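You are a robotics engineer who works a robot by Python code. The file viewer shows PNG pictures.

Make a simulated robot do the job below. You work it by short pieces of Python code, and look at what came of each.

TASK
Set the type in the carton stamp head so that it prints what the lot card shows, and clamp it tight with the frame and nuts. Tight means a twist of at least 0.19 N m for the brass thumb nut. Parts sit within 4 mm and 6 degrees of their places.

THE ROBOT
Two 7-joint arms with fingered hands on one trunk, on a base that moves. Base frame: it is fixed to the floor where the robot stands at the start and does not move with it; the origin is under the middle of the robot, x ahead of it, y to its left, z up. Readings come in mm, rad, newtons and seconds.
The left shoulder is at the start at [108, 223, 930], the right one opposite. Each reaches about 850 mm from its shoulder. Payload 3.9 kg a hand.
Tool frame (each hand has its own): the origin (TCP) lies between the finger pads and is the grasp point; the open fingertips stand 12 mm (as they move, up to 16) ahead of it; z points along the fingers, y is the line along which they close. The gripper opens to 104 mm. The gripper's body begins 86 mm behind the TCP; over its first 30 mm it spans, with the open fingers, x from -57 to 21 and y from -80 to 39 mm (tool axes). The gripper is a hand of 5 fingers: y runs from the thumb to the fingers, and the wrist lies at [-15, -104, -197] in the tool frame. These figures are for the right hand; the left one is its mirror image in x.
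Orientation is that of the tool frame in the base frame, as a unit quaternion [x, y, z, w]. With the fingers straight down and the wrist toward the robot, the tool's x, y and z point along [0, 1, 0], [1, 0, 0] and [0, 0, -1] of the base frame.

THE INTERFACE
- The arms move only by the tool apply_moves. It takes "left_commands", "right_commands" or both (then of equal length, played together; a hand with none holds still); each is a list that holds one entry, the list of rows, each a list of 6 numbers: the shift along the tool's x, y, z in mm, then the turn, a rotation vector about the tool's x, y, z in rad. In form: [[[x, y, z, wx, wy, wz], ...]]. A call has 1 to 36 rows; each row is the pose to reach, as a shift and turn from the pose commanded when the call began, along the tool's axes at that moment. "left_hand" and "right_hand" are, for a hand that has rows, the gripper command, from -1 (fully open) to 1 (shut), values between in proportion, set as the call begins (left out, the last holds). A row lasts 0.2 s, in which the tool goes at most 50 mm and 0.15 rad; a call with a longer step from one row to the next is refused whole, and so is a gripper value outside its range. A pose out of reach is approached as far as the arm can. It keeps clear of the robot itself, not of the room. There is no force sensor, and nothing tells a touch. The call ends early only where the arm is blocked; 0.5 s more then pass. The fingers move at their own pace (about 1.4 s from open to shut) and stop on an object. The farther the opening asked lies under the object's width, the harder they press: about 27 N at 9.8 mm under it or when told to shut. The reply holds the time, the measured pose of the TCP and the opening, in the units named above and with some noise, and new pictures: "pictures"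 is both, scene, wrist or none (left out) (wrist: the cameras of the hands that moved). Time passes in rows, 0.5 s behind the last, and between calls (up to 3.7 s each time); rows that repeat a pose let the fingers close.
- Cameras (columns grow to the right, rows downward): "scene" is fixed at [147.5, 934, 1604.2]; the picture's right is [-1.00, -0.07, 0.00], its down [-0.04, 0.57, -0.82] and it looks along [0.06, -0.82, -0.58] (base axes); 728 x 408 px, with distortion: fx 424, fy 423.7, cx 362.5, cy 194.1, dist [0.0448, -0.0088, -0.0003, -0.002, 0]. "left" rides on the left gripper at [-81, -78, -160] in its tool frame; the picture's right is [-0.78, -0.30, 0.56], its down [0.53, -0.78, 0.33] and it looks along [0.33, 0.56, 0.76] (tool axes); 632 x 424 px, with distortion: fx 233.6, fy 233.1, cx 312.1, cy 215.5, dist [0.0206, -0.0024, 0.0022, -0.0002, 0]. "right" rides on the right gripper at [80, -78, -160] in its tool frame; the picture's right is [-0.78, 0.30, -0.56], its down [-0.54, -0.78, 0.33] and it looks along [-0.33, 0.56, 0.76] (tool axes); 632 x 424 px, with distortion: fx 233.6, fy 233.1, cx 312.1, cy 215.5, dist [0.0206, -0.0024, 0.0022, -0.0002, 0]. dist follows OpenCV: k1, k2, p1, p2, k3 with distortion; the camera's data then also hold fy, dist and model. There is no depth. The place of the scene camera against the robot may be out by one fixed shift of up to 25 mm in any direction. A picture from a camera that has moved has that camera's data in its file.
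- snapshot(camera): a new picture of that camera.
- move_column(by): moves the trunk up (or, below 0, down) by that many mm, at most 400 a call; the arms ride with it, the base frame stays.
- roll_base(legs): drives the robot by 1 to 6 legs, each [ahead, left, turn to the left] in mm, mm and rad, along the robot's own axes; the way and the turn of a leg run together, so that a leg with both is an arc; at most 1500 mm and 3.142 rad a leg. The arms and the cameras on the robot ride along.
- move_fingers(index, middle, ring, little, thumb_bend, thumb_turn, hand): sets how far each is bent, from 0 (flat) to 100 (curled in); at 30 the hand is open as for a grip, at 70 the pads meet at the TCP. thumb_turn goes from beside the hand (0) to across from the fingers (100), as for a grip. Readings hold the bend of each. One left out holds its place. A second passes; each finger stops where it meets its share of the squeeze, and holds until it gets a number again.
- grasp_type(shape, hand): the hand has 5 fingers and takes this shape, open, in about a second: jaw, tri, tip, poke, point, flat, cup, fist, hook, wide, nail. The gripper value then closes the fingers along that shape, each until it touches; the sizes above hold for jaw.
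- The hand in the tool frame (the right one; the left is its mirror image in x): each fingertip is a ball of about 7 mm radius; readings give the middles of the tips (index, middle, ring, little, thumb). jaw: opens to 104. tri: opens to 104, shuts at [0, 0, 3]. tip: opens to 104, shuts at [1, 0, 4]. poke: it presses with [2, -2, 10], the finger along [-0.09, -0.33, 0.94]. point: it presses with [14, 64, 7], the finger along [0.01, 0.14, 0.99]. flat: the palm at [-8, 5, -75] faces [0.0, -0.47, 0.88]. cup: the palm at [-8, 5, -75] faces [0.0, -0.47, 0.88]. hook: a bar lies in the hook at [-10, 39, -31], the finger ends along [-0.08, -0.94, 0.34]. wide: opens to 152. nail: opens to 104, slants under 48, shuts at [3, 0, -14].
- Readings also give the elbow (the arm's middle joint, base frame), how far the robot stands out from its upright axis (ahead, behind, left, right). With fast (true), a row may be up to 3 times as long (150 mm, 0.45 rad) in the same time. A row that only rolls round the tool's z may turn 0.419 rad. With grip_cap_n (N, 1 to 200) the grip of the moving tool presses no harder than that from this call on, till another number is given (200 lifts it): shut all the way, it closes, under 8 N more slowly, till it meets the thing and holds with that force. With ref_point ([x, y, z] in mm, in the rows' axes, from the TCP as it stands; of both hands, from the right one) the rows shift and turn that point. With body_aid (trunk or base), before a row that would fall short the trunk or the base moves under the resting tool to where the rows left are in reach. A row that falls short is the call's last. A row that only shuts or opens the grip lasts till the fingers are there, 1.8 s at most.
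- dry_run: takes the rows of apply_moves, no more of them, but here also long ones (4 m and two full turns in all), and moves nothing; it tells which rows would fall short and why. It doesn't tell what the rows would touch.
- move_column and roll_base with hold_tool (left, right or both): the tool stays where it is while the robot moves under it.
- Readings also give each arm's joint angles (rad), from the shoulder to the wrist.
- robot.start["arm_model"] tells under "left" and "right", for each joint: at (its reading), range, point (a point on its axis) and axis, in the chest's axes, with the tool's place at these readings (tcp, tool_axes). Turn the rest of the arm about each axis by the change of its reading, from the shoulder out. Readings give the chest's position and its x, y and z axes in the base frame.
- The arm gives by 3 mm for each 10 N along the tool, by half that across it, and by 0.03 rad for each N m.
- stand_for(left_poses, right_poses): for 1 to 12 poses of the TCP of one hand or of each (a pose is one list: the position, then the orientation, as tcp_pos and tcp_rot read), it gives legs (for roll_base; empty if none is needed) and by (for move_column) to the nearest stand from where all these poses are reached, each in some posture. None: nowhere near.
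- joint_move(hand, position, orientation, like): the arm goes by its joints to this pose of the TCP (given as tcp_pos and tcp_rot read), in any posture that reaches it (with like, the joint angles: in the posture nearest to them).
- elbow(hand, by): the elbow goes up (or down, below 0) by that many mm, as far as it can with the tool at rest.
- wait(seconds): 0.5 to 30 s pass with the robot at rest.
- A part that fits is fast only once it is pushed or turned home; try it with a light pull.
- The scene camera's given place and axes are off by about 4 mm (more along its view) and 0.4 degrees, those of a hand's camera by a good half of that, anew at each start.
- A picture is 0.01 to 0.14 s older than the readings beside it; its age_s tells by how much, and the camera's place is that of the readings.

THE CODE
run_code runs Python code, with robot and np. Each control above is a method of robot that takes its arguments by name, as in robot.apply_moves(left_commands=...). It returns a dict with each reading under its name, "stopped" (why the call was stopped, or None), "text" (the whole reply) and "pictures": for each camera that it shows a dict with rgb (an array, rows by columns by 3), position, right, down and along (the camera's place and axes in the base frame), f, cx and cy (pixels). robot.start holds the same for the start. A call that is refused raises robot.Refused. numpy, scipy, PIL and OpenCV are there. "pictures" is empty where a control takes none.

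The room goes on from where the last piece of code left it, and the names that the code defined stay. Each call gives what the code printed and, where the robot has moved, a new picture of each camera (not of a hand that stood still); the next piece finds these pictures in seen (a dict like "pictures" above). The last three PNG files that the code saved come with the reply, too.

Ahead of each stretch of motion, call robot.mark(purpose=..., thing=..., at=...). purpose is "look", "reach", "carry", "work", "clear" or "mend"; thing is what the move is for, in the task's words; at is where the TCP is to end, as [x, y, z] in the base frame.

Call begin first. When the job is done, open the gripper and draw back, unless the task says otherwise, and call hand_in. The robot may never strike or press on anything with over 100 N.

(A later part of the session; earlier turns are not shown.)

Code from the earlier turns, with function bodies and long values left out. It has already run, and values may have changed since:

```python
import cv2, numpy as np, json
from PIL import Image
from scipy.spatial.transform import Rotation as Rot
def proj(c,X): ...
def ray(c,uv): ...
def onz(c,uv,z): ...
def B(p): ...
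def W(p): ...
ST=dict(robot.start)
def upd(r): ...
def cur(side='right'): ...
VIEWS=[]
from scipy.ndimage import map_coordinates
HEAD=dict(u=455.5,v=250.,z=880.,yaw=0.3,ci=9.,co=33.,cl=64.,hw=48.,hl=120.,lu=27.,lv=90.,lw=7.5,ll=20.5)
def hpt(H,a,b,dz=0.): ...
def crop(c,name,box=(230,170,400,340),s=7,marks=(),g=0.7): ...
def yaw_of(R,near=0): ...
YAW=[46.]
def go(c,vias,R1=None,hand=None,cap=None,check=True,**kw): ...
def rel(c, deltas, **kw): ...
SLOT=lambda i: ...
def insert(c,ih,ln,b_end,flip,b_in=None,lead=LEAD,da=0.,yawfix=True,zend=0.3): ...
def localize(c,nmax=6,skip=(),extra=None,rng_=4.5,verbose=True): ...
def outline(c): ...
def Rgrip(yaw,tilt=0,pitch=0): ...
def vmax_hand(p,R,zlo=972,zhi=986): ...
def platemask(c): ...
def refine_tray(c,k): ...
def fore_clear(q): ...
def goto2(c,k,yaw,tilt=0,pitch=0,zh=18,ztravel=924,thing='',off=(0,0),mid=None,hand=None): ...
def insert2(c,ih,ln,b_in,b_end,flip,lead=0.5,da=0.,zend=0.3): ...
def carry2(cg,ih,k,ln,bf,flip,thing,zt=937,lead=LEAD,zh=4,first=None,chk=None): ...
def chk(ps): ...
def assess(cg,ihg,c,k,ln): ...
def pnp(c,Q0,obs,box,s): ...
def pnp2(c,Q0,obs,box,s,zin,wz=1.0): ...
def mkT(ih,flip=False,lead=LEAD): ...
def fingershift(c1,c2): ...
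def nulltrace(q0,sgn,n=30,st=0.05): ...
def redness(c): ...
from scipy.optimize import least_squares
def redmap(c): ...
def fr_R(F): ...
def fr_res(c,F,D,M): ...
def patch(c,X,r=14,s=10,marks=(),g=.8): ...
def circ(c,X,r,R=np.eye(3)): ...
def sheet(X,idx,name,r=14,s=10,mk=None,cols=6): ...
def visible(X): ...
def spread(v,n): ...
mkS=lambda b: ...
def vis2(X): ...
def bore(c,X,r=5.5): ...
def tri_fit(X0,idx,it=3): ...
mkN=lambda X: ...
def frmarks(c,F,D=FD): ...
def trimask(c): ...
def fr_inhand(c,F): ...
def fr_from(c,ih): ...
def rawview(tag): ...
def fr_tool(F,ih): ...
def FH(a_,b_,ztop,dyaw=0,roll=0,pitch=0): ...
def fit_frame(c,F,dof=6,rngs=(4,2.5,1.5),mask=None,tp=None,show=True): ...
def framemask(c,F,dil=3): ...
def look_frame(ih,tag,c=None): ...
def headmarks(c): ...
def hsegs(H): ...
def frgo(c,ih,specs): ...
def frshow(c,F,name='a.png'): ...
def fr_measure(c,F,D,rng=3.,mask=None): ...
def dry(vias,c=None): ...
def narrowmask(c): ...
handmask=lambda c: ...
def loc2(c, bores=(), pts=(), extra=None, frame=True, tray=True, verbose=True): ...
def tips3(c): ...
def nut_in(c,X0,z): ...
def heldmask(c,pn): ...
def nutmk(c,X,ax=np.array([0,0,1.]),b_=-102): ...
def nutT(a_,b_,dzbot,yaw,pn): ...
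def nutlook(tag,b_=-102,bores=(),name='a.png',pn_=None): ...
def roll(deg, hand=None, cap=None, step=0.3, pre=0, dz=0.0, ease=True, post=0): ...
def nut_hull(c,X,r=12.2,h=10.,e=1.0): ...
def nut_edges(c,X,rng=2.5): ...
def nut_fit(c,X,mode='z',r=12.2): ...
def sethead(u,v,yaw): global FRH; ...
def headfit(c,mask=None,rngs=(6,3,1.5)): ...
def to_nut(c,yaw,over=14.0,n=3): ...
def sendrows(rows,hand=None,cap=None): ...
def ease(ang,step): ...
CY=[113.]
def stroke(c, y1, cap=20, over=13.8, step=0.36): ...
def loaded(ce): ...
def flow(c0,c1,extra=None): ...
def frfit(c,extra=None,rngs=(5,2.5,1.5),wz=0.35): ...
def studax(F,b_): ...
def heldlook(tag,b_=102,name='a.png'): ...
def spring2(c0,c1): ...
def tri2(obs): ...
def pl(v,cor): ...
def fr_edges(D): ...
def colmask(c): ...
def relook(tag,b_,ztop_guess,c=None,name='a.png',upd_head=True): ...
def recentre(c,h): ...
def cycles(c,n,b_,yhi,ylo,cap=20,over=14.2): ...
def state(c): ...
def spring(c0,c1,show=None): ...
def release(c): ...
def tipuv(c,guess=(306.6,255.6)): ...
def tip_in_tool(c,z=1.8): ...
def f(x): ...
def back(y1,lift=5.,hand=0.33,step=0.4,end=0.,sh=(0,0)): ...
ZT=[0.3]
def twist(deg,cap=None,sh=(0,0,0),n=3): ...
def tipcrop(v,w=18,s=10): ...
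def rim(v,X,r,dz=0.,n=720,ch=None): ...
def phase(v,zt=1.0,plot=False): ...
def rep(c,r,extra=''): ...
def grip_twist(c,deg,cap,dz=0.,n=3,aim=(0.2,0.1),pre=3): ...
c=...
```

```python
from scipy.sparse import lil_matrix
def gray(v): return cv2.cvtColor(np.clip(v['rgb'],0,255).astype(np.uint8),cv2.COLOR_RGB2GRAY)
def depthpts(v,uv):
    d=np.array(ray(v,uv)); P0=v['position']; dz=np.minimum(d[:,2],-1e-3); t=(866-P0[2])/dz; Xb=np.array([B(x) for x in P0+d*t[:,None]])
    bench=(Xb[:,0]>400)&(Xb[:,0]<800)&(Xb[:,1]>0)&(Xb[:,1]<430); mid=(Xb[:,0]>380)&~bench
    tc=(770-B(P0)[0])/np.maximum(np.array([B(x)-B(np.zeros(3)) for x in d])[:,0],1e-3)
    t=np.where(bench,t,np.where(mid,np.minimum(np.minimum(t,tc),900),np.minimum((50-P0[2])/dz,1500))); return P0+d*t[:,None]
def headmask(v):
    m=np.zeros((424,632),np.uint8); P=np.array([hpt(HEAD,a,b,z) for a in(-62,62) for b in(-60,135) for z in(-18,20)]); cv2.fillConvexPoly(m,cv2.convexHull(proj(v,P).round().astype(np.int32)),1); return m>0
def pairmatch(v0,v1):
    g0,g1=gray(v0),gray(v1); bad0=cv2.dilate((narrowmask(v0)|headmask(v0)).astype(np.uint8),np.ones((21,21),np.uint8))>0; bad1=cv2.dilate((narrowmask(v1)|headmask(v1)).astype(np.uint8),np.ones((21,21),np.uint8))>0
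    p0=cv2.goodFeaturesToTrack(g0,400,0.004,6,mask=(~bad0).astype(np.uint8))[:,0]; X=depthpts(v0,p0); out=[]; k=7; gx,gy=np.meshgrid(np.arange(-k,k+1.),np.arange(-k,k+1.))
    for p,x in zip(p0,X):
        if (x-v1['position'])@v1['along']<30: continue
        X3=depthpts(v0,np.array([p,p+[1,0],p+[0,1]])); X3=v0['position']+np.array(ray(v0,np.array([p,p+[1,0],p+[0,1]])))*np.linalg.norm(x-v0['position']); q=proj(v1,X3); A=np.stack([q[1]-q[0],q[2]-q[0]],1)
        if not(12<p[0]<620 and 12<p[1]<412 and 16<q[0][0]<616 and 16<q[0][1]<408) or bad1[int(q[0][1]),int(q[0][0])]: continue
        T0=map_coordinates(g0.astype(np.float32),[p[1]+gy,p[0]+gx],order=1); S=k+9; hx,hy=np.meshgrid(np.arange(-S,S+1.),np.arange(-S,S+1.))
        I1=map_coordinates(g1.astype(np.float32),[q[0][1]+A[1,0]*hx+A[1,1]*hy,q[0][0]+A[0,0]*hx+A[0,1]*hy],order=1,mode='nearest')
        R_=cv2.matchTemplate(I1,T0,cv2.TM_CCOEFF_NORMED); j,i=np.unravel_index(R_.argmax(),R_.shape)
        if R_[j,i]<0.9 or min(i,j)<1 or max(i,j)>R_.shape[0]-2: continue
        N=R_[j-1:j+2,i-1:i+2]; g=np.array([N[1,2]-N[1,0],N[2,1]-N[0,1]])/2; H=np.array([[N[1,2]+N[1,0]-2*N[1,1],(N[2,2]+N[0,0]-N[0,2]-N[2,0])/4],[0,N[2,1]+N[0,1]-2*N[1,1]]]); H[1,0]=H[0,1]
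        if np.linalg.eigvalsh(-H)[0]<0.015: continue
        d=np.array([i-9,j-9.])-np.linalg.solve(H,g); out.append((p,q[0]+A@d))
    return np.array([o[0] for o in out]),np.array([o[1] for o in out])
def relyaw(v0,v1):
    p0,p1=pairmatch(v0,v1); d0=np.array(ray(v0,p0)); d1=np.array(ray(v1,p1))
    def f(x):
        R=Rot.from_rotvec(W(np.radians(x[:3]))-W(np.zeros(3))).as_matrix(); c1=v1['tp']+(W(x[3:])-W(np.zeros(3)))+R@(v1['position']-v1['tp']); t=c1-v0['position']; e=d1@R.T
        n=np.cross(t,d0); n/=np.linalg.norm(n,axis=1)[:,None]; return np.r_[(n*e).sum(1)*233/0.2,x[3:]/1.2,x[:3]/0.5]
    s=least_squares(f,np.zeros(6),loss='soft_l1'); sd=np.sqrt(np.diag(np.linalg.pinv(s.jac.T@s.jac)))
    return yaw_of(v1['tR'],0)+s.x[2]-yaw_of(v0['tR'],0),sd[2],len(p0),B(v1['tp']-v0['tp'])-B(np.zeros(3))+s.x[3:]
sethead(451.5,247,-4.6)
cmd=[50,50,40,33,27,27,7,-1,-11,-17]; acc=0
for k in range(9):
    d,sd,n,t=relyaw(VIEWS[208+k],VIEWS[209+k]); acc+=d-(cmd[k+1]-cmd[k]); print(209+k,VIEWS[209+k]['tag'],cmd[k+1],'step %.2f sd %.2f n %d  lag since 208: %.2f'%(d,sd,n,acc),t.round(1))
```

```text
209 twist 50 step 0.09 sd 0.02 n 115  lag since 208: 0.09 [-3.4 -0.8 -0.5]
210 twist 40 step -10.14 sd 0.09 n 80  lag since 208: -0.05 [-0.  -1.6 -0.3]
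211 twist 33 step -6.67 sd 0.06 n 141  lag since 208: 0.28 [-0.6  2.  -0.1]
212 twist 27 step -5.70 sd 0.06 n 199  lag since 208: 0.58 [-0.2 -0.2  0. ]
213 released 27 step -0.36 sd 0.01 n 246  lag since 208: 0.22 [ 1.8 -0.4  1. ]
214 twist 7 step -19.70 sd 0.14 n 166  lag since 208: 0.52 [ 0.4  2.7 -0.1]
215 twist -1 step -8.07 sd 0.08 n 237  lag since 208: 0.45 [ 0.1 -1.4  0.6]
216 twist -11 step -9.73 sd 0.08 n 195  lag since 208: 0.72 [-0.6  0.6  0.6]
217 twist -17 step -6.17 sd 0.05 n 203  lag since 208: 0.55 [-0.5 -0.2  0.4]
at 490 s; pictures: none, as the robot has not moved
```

```python
sethead(446,247,-2.2); F,M=frfit(c,colmask(c),rngs=(8,5,2.5,1.5),wz=1.)
ax=studax(F,102); print(B(ax).round(1),(c['tR'].T@(ax-c['tp'])).round(1))
Image.fromarray(crop(c,None,box=(240,190,410,350),s=5,g=.7,marks=frmarks(c,F)+[circ(c,ax+[0,0,10],12)])).save('b.png')
if len(M)>=14 and np.hypot(*(B(ax)[:2]-[450,349]))<7:
    sethead(F[0]+.2,F[1]+.2,F[3]+90); g=B(ax)
    robot.mark(purpose='mend',thing='brass thumb nut',at=[float(x) for x in ax+[0,0,13.5]])
    r=rel(c,[(0,0,6),(0,0,14)])
    r=go(None,[(g[0],g[1],909,52)],hand=0.30,wmax=8.4,v0=22,v1=16); CY[0]=52
    c=rawview('hover nut L'); c=relook('',102,15,c=c)
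```

```text
frame [447.9  245.29 882.27 -91.6 ] 31 sd [0.3  0.19 0.32 0.17] rms 0.19
[451.  347.4 882.3] [-7.2 -9.4 12.9]
t 491.0 B [460.8 347.9 909.1] err [-1.9  0.4  0. ] rot err deg [ 0.06  0.2  -0.06] gap 3.4 tips [8.3, 10.7, 3.9] [7.5, 2.7, -2.6] q [2.688, 0.312, -1.751, 1.969, 1.798, -1.813, 2.272] stopped None
t 494.1 B [450.2 348.  909.7] err [-0.8  0.6  0.7] rot err deg [-0.08 -0.45 -0.05] gap 34.8 tips [8.4, 24.4, 3.5] [-0.7, -25.6, 3.1] q [2.454, 0.791, -1.496, 2.159, 1.73, -1.208, 0.682] stopped None
13 rows
frame [447.94 246.38 882.39 -92.03] 19 sd [6.  0.3 1.5 0.2] | nut top over frame 7.92 (dr -0.59 n 31 e 0.61) off axis [0.01 0.8 ] | tool over frame 26.94 nut in tool [-0.37  0.71 19.03] [[8.4, 24.4, 3.5], [-8.9, 25.3, 3.6], [-0.7, -25.6, 3.1]]
at 494 s; pictures: scene, right, b.png, a.png
```

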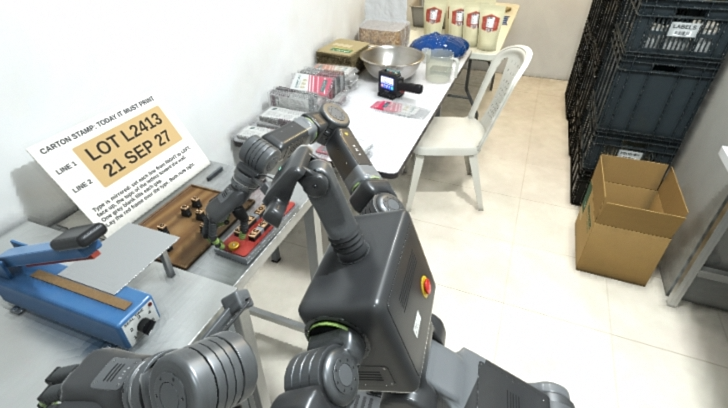

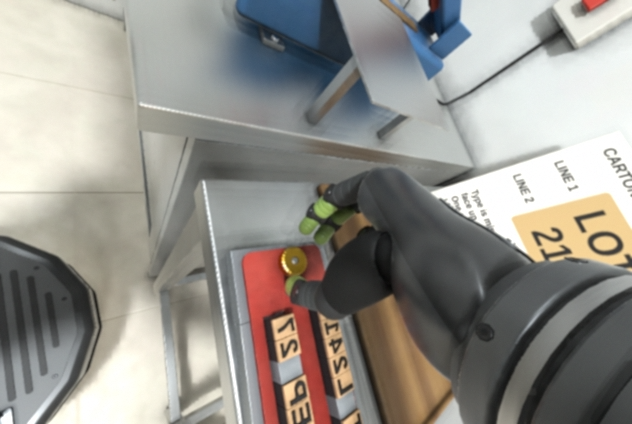

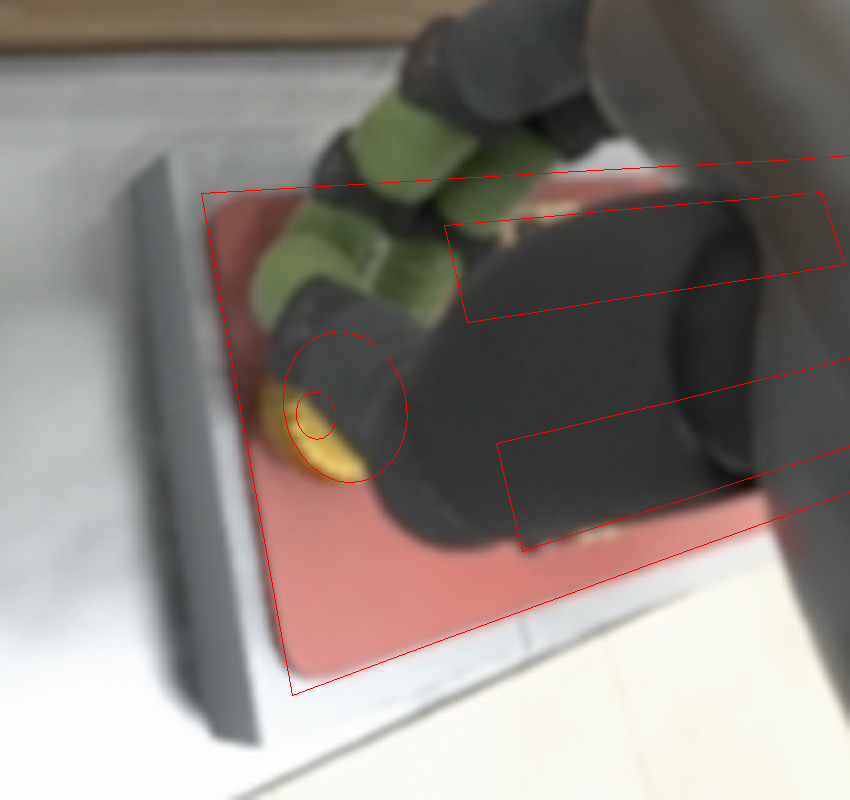

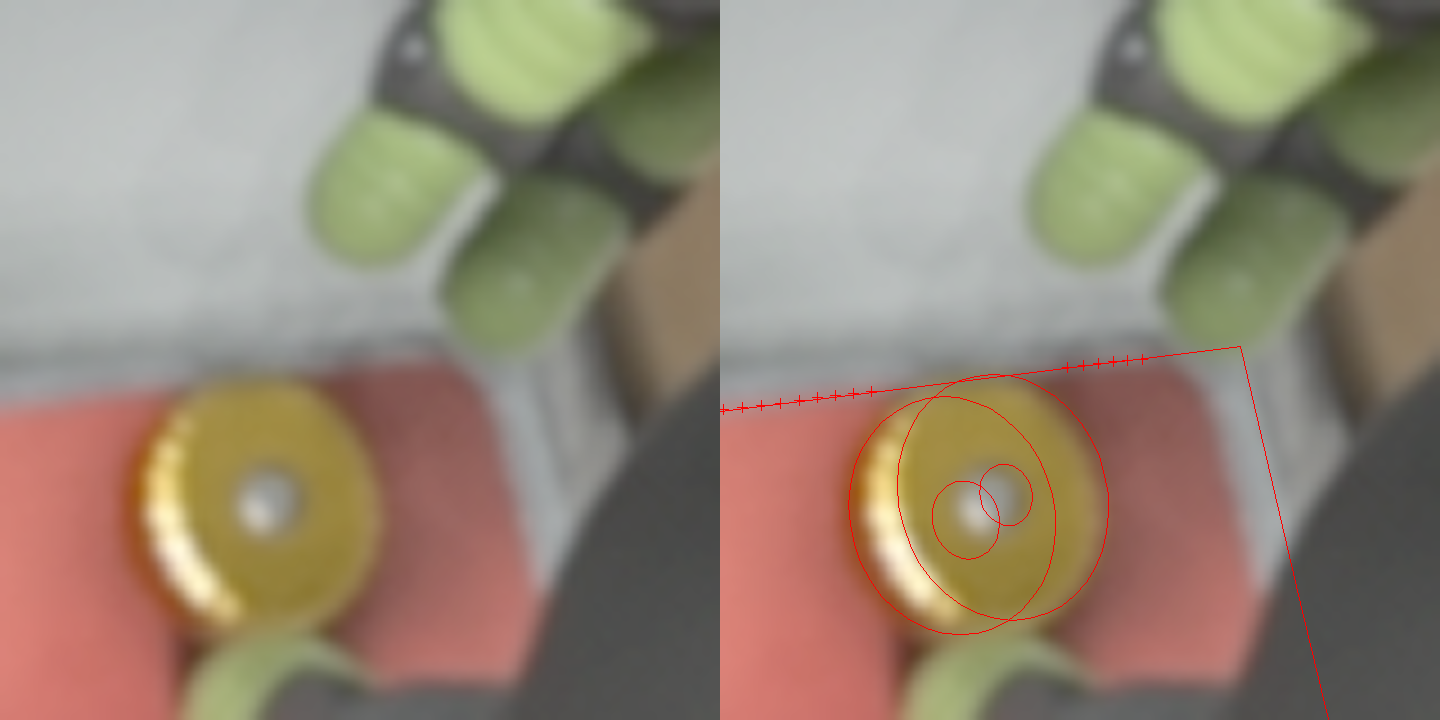

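```python
sethead(445,246.5,-2.0); F,M=frfit(c,colmask(c),rngs=(6,4,2,1.2),wz=.2); sethead(F[0]+.2,F[1]+.2,F[3]+90)
c=relook('',102,15,c=c); uv=tipuv(c,(294.3,260.3)); print(uv,'tip at',B(np.array(onz(c,uv,c['F'][2]+11.7)).ravel()).round(2),'axis',B(c['ax']).round(2),'tool',B(c['tp']).round(2))
```

```text
frame [443.31 246.56 882.38 -91.91] 23 sd [0.65 0.24 1.5  0.21] rms 0.05
frame [443.51 246.69 881.41 -92.01] 28 sd [0.4 0.1 0.9 0.2] | nut top over frame 15.70 (dr -0.98 n 28 e 0.31) off axis [ 0.12 -0.12] | tool over frame 27.92 nut in tool [ 2.62 -2.41 12.19] [[8.4, 24.4, 3.5], [-8.9, 25.3, 3.6], [-0.7, -25.6, 3.1]]
[294.26  260.287] tip at [447.74 348.76 893.11] axis [447.3  348.82 881.41] tool [450.85 349.02 909.34]
at 494 s; pictures: a.png
```

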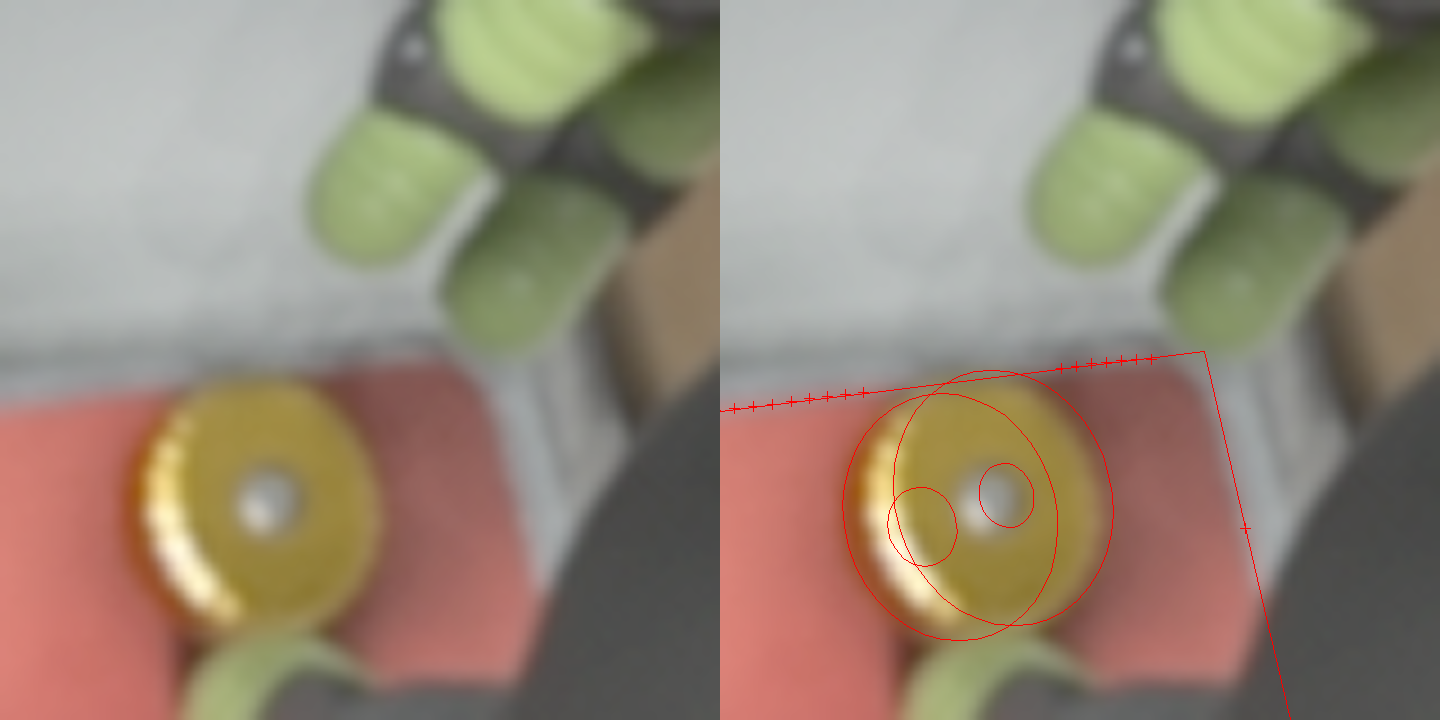

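```python
dxy=np.array([447.6,348.8])-B(c['tp'])[:2]
r=rel(c,[(*dxy,-4),(*dxy,-10),(*dxy,-13.6)])
c=rawview('at nut L'); ZT[0]=1.2; print(tip_in_tool(c,ZT[0]),phase(c,1.9))
Image.fromarray(crop(c,None,box=(265,205,345,285),s=9,g=.6)).save('a.png')
```

```text
t 495.0 B [447.6 348.8 895.9] err [ 0.  -0.   0.2] rot err deg [ 0.09  0.21 -0.1 ] gap 34.8 tips [8.4, 24.4, 3.5] [-0.7, -25.6, 3.1] q [2.433, 0.798, -1.506, 2.196, 1.693, -1.192, 0.714] stopped None
(array([306.54, 256.71]), array([-0.12, -0.7 ,  1.2 ])) (np.float64(9.504464380906526), np.float64(2.528180536482651), np.float64(4.038943484206521))
at 495 s; pictures: scene, right, a.png
```

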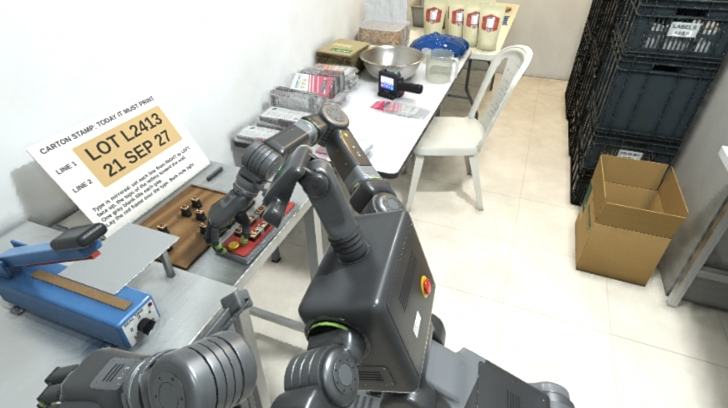

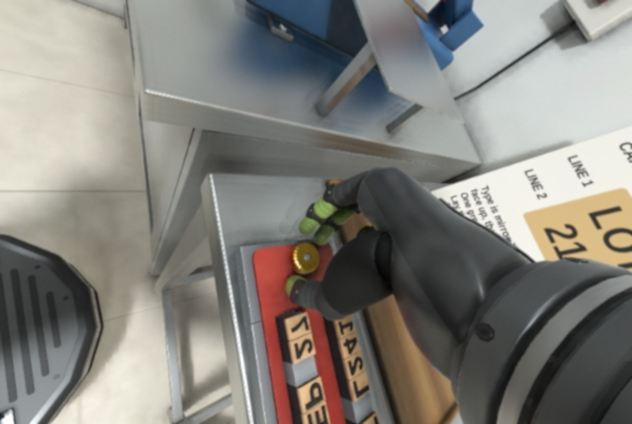

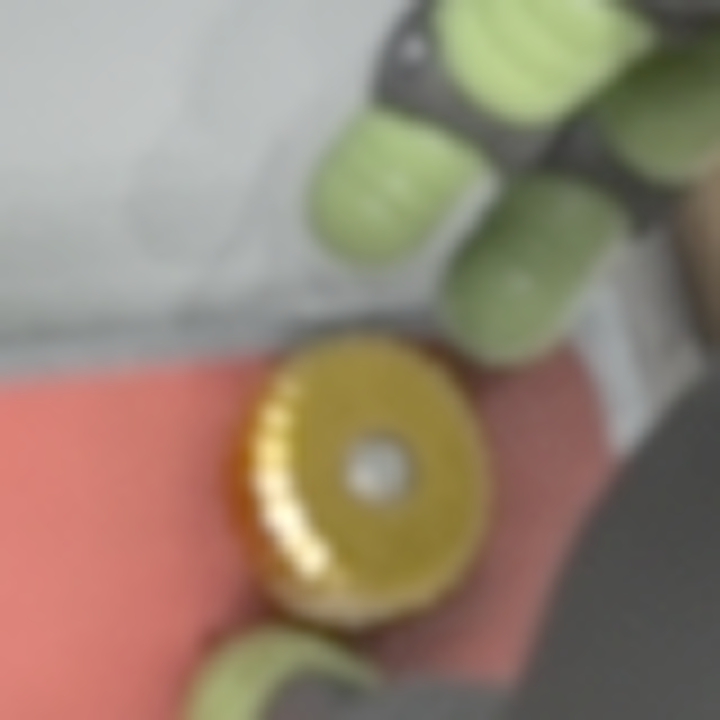

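```python
cOpen=c
robot.mark(purpose='mend',thing='carton stamp head',at=[float(x) for x in W(np.array([459.3,349.3,895.7]))])
d0=np.array([-0.3,-0.7,0.2]); dd=c['tR'].T@(W(np.array([11.8,0.5,0]))-W(np.zeros(3))); dd[2]=0
rows=[np.r_[d0,0,0,0]]*3+[np.r_[d0+dd*f,0,0,np.radians(5*f)] for f in (.25,.7,1)]
r=sendrows(rows,1,18); CY[0]=YAW[0]=47; c=rawview('slid L'); rep(c,r)
robot.mark(purpose='work',thing='brass thumb nut',at=[float(x) for x in cur()[0]])
lag,sh,cc_=state(c)
if cc_[2]>16: c,stop=twist(17,n=2)
```

```text
t 497.8  yaw 47 B [456.7 346.9 895.4] lag 0.23 shear 1.6 tips [[8.4, 11.5, 3.4], [-8.8, 12.6, 3.9], [1.4, -12.0, 2.2]] circle [-0.9  1.5 13.7] tip [-0.72  1.93] 
      knurl bench 6.6 in hand 4.5 amp 4.4
at 498 s; pictures: scene, right, a.png
```

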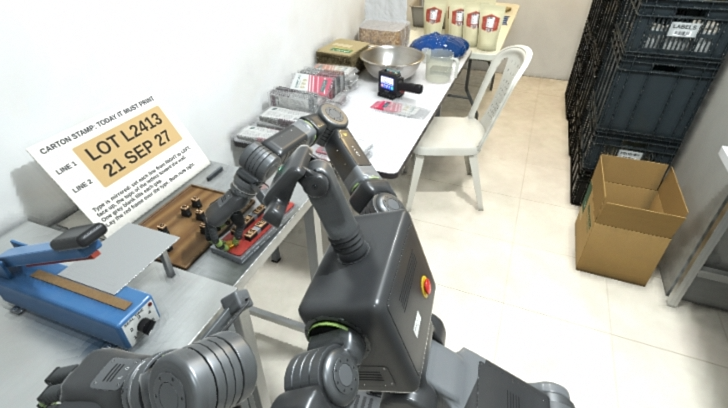

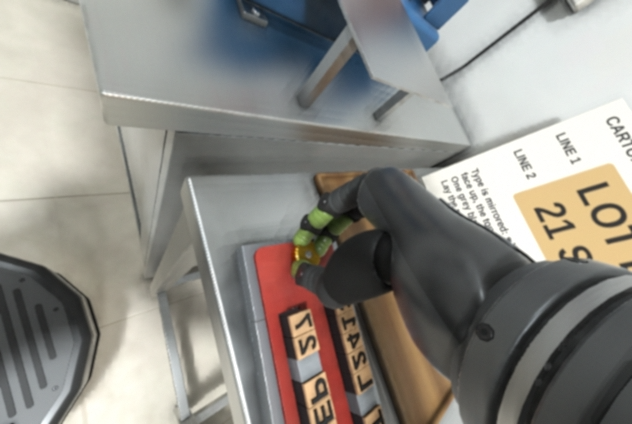

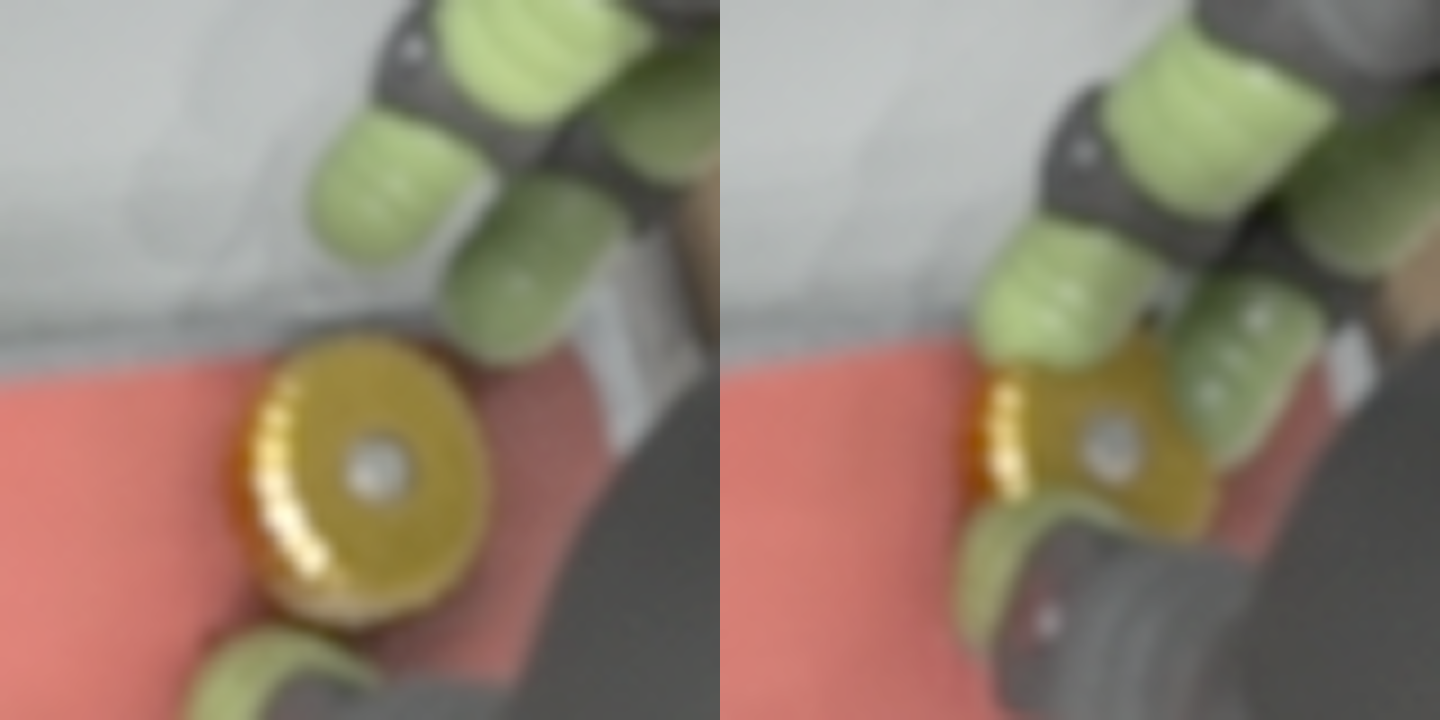

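```python
cT=c; cU=release(c); print(tip_in_tool(cU,ZT[0]),phase(cU,1.9))
c,stop=grip_twist(cU,20,18,n=2,aim=(0.6,0.2))
```

```text
t 499.5 lag 0.23 [[8.8, 24.2, 3.9], [-9.5, 24.0, 4.5], [-0.4, -28.8, 3.4]]
n 164 near 1 turn deg (u,v,z) [-0.02  -0.057 -0.015] TCP shift [1.05 0.06 0.72] sd [0.01 0.01 0.01 0.04 0.05 0.05] mad 0.08 -> twist 0.01 N m
(array([306.8 , 254.23]), array([0.4 , 1.35, 1.2 ])) (np.float64(6.937073497450997), np.float64(4.853260966587534), np.float64(2.5219076845090913))
t 501.1 corr [0.  1.2 0. ] yaw 27 B [460.1 347.4 894.9] lag 0.08 shear -3.0 tips [[9.5, 14.2, 4.2], [-10.2, 11.6, 3.5], [-3.3, -12.0, 1.8]] circle [ 1.1  2.1 14.8] tip [2.53 1.66] 
      knurl bench 8.9 in hand 12.0 amp 5.3
at 501 s; pictures: scene, right, a.png
```

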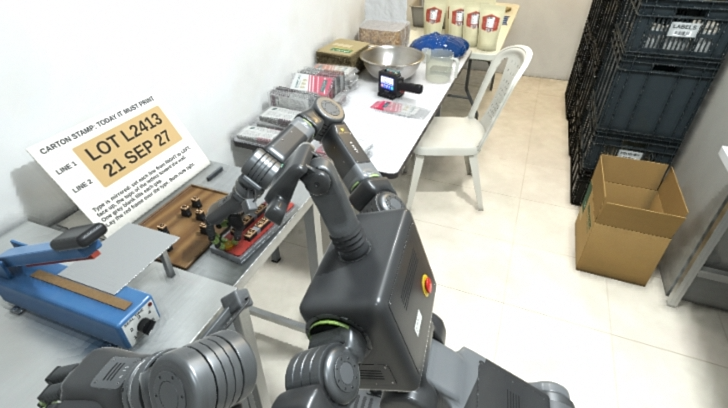

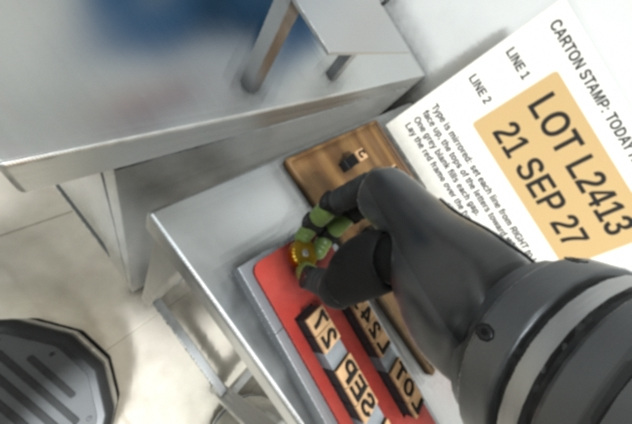

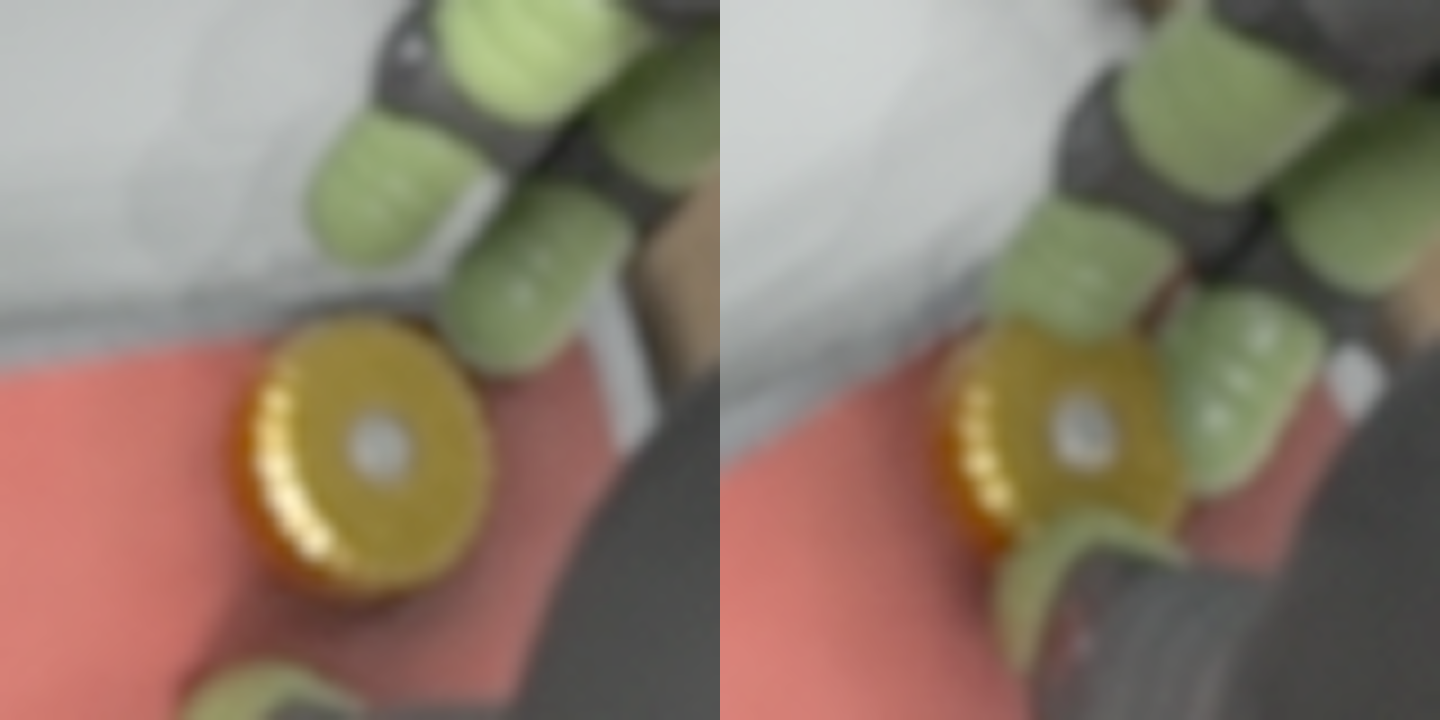

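```python
sethead(449.5,246.5,-4.5)
print([(i,VIEWS[i]['tag']) for i in range(218,len(VIEWS))])
n=len(VIEWS)
print(relyaw(VIEWS[n-2],VIEWS[n-1]),relyaw(VIEWS[n-1],VIEWS[n-2]))
print('vs 213 (released, same yaw)',relyaw(VIEWS[213],VIEWS[n-1]),'vs 212',relyaw(VIEWS[212],VIEWS[n-1]))
print(ST['right_bend'])
```

```text
[(218, 'twist'), (219, 'hover nut L'), (220, 'at nut L'), (221, 'slid L'), (222, 'released'), (223, 'twist')]
(np.float64(-20.103000159222123), np.float64(0.1442634053722718), 92, array([ 1.599,  0.398, -0.773])) (np.float64(20.306167445642526), np.float64(0.08777326881555937), 93, array([-0.987, -0.44 ,  1.033]))
vs 213 (released, same yaw) (np.float64(-0.2650991308972124), np.float64(0.010177715090666235), 245, array([ 0.918, -0.719, -1.389])) vs 212 (np.float64(-0.6423753560883441), np.float64(0.01028241171277096), 243, array([ 3.32 , -1.087, -1.38 ]))
[65.0, 68.0, 97.0, 99.0, 65.0, 100.0]
at 501 s; pictures: none, as the robot has not moved
```

```python
cT=c; cU=release(c); tp_=tip_in_tool(cU,ZT[0]); print(tp_,phase(cU,1.9))
d=np.r_[tp_[1][:2]-[-4.6,0.3],0.3]; print(d)
r=sendrows([np.r_[d*.6,-0.027,0,0],np.r_[d,-0.045,0,0]]); ZT[0]-=0.3
c=rawview('offset open'); print(tip_in_tool(c,ZT[0]),tipuv(c,(311,258)),phase(c,1.6),c['tips'][[0,1,4]].tolist(),ST['right_bend'])
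Image.fromarray(np.hstack([crop(v,None,box=(265,205,345,285),s=9,g=.6) for v in VIEWS[-2:]])).save('a.png')
```

```text
t 502.7 lag 0.17 [[9.1, 22.9, 4.0], [-8.3, 23.6, 3.4], [-0.2, -25.8, 3.3]]
n 241 near 5 turn deg (u,v,z) [ 0.006 -0.132  0.307] TCP shift [-0.34  1.37  1.06] sd [0.01 0.01 0.01 0.06 0.09 0.07] mad 0.06 -> twist -0.18 N m
(array([302.24, 252.67]), array([4.77, 0.41, 1.18])) (np.float64(10.941478766104801), np.float64(13.697703360241366), np.float64(6.627297866977276))
[9.37 0.11 0.3 ]
(array([310.74, 257.99]), array([-4.02,  0.14,  0.91])) [310.743 257.987] (np.float64(11.263700716283285), np.float64(14.059395744452562), np.float64(5.195650136009982)) [[9.1, 22.9, 4.0], [-8.3, 23.6, 3.4], [-1.4, -25.1, 3.3]] [57.0, 57.0, 95.0, 96.0, 56.0, 100.0]
at 504 s; pictures: scene, right, a.png
```

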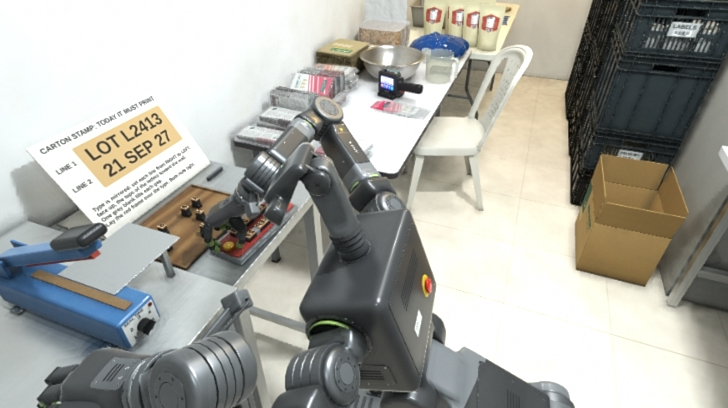

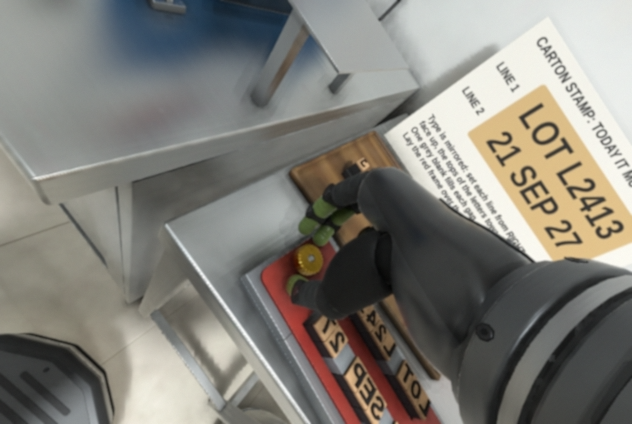

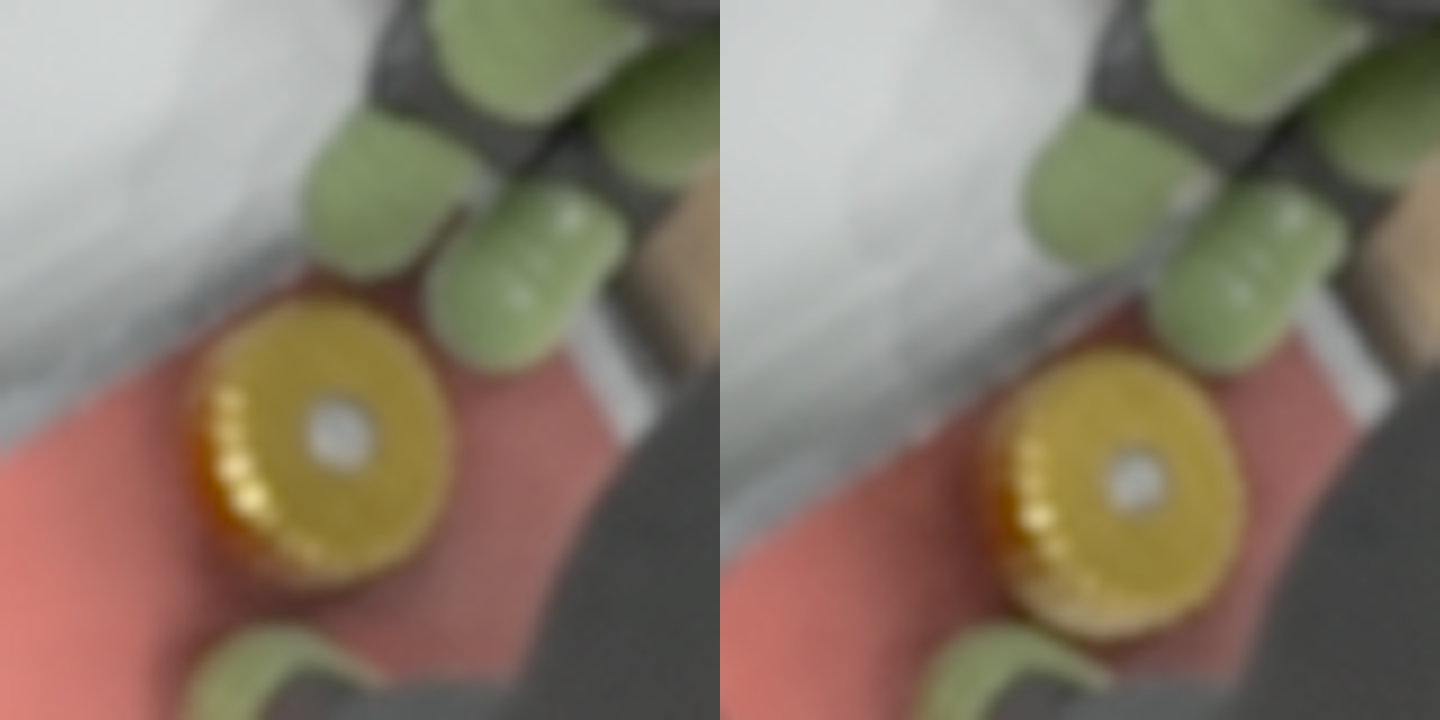

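```python
cO=c
r=upd(robot.move_fingers(middle=78,thumb_bend=78,hand='right'))
def look2(cO,tag='pinch'):
    c=rawview(tag); uv=tipuv(c,(311,258)); X=np.array(onz(c,uv,(c['tp']+c['tR']@np.r_[0,0,ZT[0]])[2])).ravel(); n_=c['tR'].T@(X-c['tp']); T=c['tips'][[0,1,4]]
    print('t',ST['time_s'],'bend',ST['right_bend'],'tips',T.tolist(),'nut',n_.round(1),'dist',np.hypot(*(T[:,:2]-n_[:2]).T).round(1),'knurl %.1f %.1f amp %.1f'%phase(c,ZT[0]+.7))
    Image.fromarray(np.hstack([crop(v,None,box=(265,205,345,285),s=9,g=.6) for v in (cO,c)])).save('a.png'); c['n_']=n_; return c
_tipuv=tipuv
def tipuv(c,guess=None):
    if guess is not None: return _tipuv(c,guess)
    a_=c['rgb'].astype(float); yl=((a_[...,0]+a_[...,1])/2-a_[...,2])/(a_.mean(-1)+1); k=np.hypot(*np.mgrid[-8:9,-8:9]); K=((k>5)&(k<7.5))/((k>5)&(k<7.5)).sum()-(k<2.5)/(k<2.5).sum()
    S_=cv2.filter2D(yl*(a_[...,0]>a_[...,1]),-1,K)[246:267,296:318]; j,i=np.unravel_index(S_.argmax(),S_.shape); return _tipuv(c,(296+i,246+j))
c=look2(cO); spring(c,cO);
```

```text
t 504.8 bend [57.0, 66.0, 95.0, 96.0, 64.0, 100.0] tips [[9.1, 22.9, 4.0], [-10.5, 15.6, 0.4], [0.9, -18.7, 4.3]] nut [-3.7 -1.9  0.8] dist [27.9 18.8 17.4] knurl 11.6 14.5 amp 5.5
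n 221 near 3 turn deg (u,v,z) [-0.141 -0.025 -0.03 ] TCP shift [-1.18 -0.76 -1.04] sd [0.01 0.01 0.01 0.06 0.07 0.08] mad 0.07 -> twist 0.02 N m
at 505 s; pictures: scene, right, a.png
```

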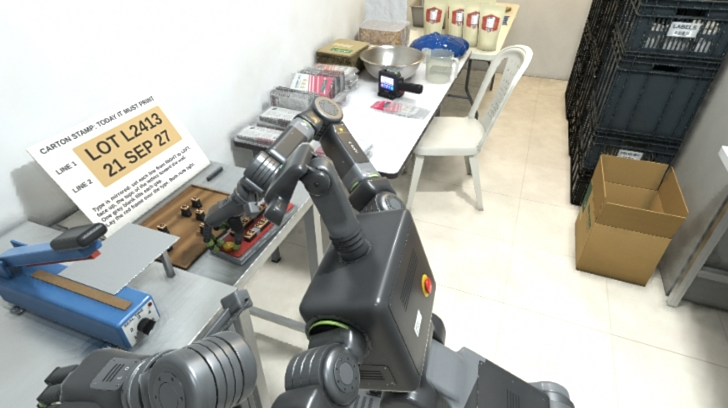

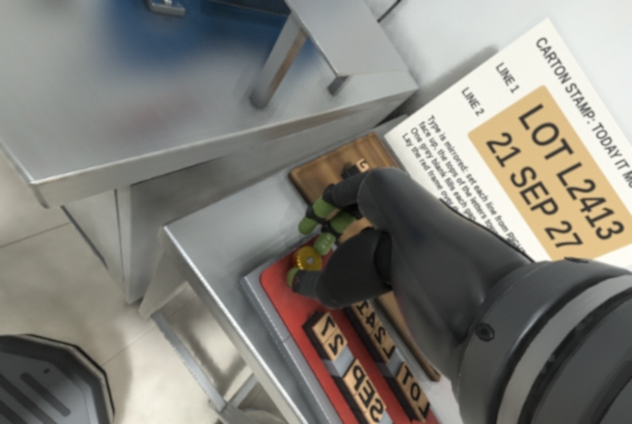

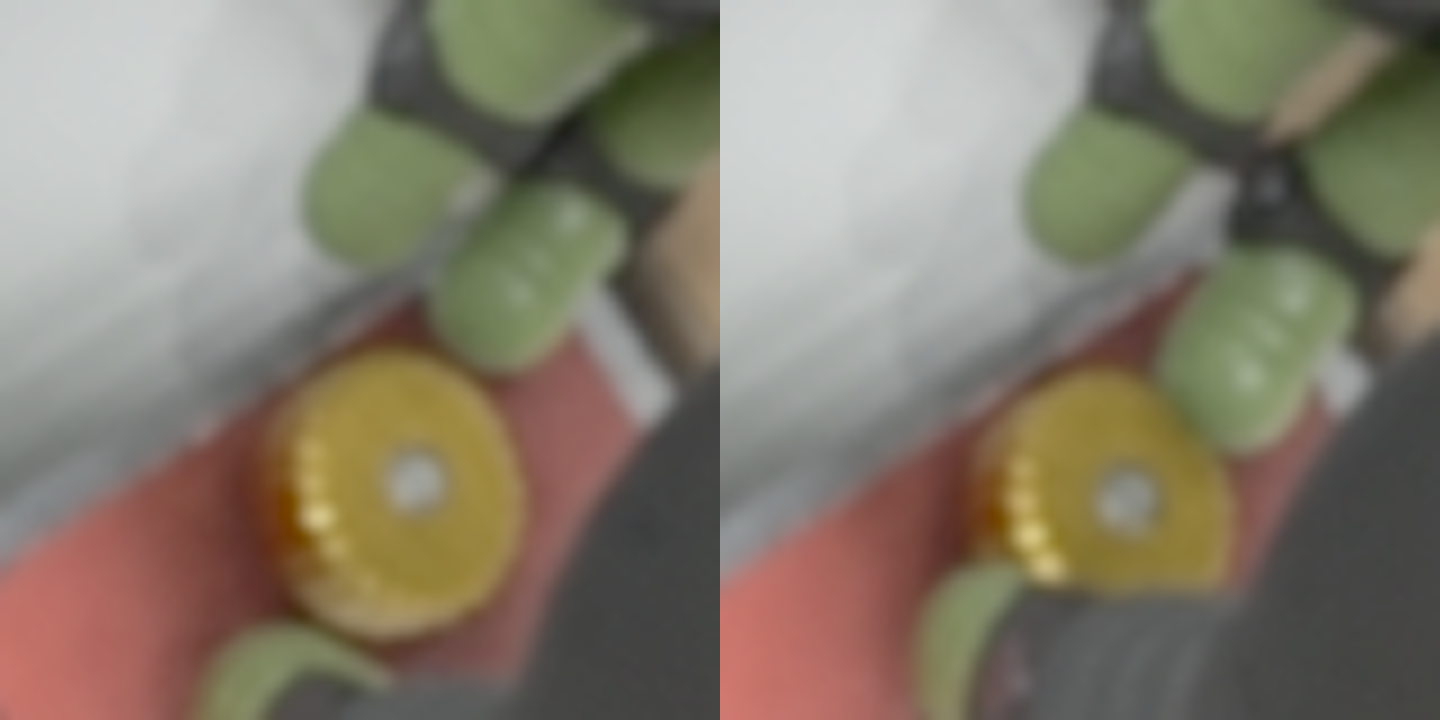

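```python
def twist2(c,deg,n=1):
    ax_=c['tR'].T@np.array([0,0,-1.]); rows=[]
    for s in np.arange(1,n+1)/n:
        rv=ax_*np.radians(deg)*s; rows.append(np.r_[c['n_']-Rot.from_rotvec(rv).apply(c['n_']),rv])
    r=sendrows(rows); CY[0]-=deg; YAW[0]=CY[0]; c2=look2(c); d=relyaw(c,c2); d2=relyaw(c2,c); print('   turn %.2f/%.2f of %d -> wind-up +%.2f deg'%(d[0],-d2[0],deg,(d[0]-d2[0])/2+deg),d[3].round(1)); return c2
cP=c; c=twist2(c,12,2)
```

```text
t 505.8 bend [57.0, 67.0, 95.0, 96.0, 65.0, 100.0] tips [[9.1, 22.9, 4.0], [-11.2, 14.3, 0.7], [0.5, -21.3, 5.0]] nut [-2.4 -2.6  0.8] dist [28.  19.  18.9] knurl 11.6 11.1 amp 6.4
   turn -11.66/-11.57 of 12 -> wind-up +0.38 deg [ 1.1 -0.9  0.7]
at 506 s; pictures: scene, right, a.png
```

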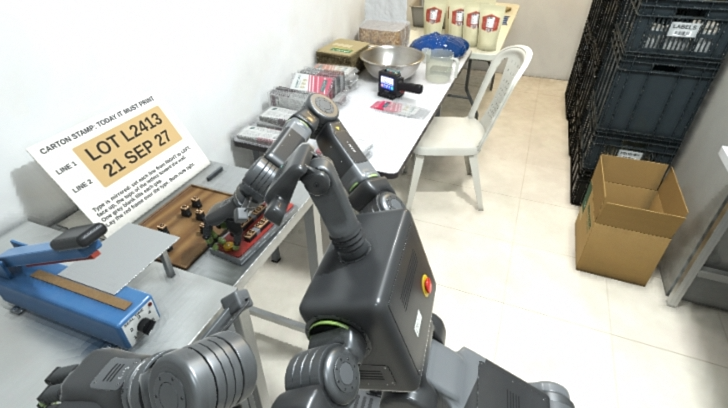

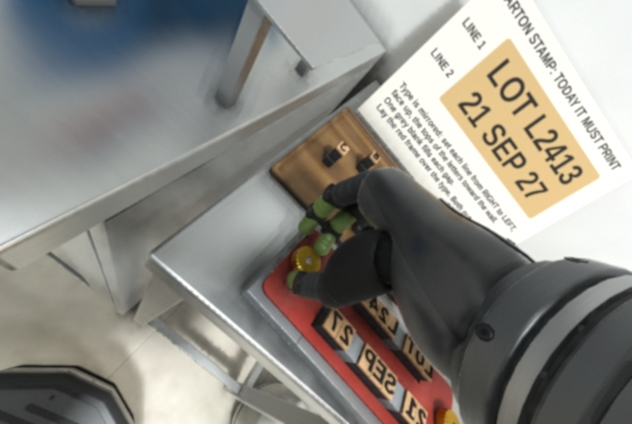

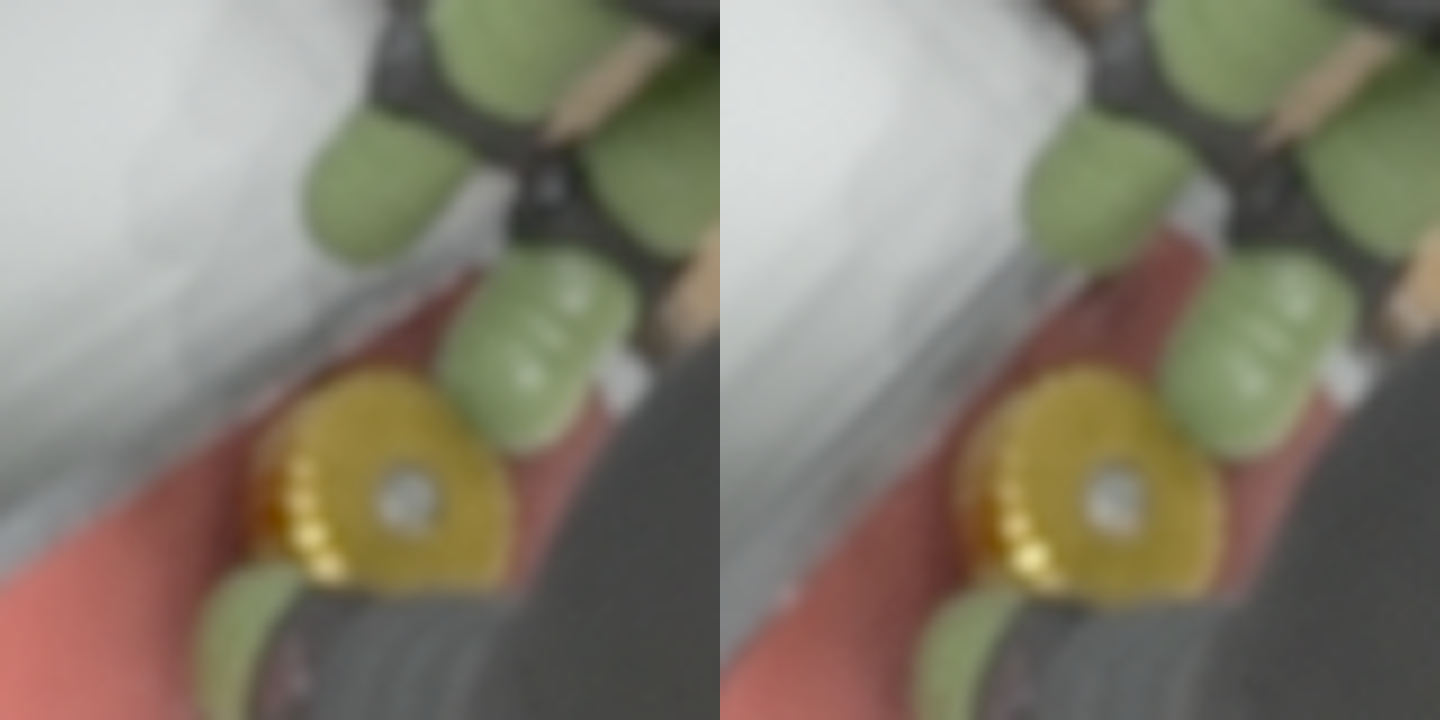

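```python
sethead(450,248,-4.5)
CMD={192:20,193:15,194:-3,195:-39,196:-75,197:-75,198:45,199:15,200:-15,201:-45,202:-75,203:-75,205:25,206:-25,207:-25,208:50,209:50,210:40,211:33,212:27,213:27,214:7,215:-1,216:-11,217:-17,218:-37}
ks=list(CMD); E_=[]
for i in ks:
    for j in ks:
        if i!=j and abs(CMD[i]-CMD[j])<=31:
            try:
                d,sd,n,t=relyaw(VIEWS[i],VIEWS[j])
                if n>40: E_.append((i,j,d-(CMD[j]-CMD[i]),np.hypot(sd,0.02)))
            except Exception as e: pass
ix={k:n for n,k in enumerate(ks)}
s=least_squares(lambda x:np.r_[[(x[ix[j]]-x[ix[i]]-d)/sd for i,j,d,sd in E_],x[ix[198]]*100],np.zeros(len(ks)),loss='soft_l1')
print(len(E_),np.sqrt(np.mean(s.fun**2)))
for k in sorted(ks,key=lambda k:-CMD[k]): print(k,VIEWS[k]['tag'],CMD[k],'lag %.2f'%s.x[ix[k]],'reading %.2f'%(yaw_of(VIEWS[k]['R'],CMD[k])-CMD[k]))
```

```text
256 1.008592755079139
208 at nut L 50 lag -0.01 reading 0.00
209 twist 50 lag 0.08 reading 0.26
198 at nut L 45 lag -0.00 reading 0.07
210 twist 40 lag -0.08 reading 0.02
211 twist 33 lag 0.21 reading 0.27
212 twist 27 lag 0.47 reading 0.49
213 released 27 lag 0.02 reading 0.08
205 twist 25 lag 0.25 reading 0.22
192 at nut L 20 lag 0.00 reading 0.11
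193 slid L 15 lag 0.23 reading 0.25
199 twist 15 lag -0.03 reading -0.08
214 twist 7 lag 0.23 reading 0.29
215 twist -1 lag 0.14 reading 0.04
194 twist -3 lag 0.17 reading 0.22
216 twist -11 lag 0.38 reading 0.24
200 twist -15 lag -0.08 reading -0.13
217 twist -17 lag 0.24 reading 0.03
206 twist -25 lag -0.07 reading -0.08
207 released -25 lag -0.17 reading -0.08
218 twist -37 lag -0.17 reading -0.20
195 twist -39 lag -0.09 reading -0.12
201 twist -45 lag 0.04 reading 0.07
196 twist -75 lag 0.30 reading 0.02
197 released -75 lag 0.08 reading -0.09
202 twist -75 lag 0.23 reading -0.09
203 released -75 lag 0.16 reading -0.09
at 506 s; pictures: none, as the robot has not moved
```

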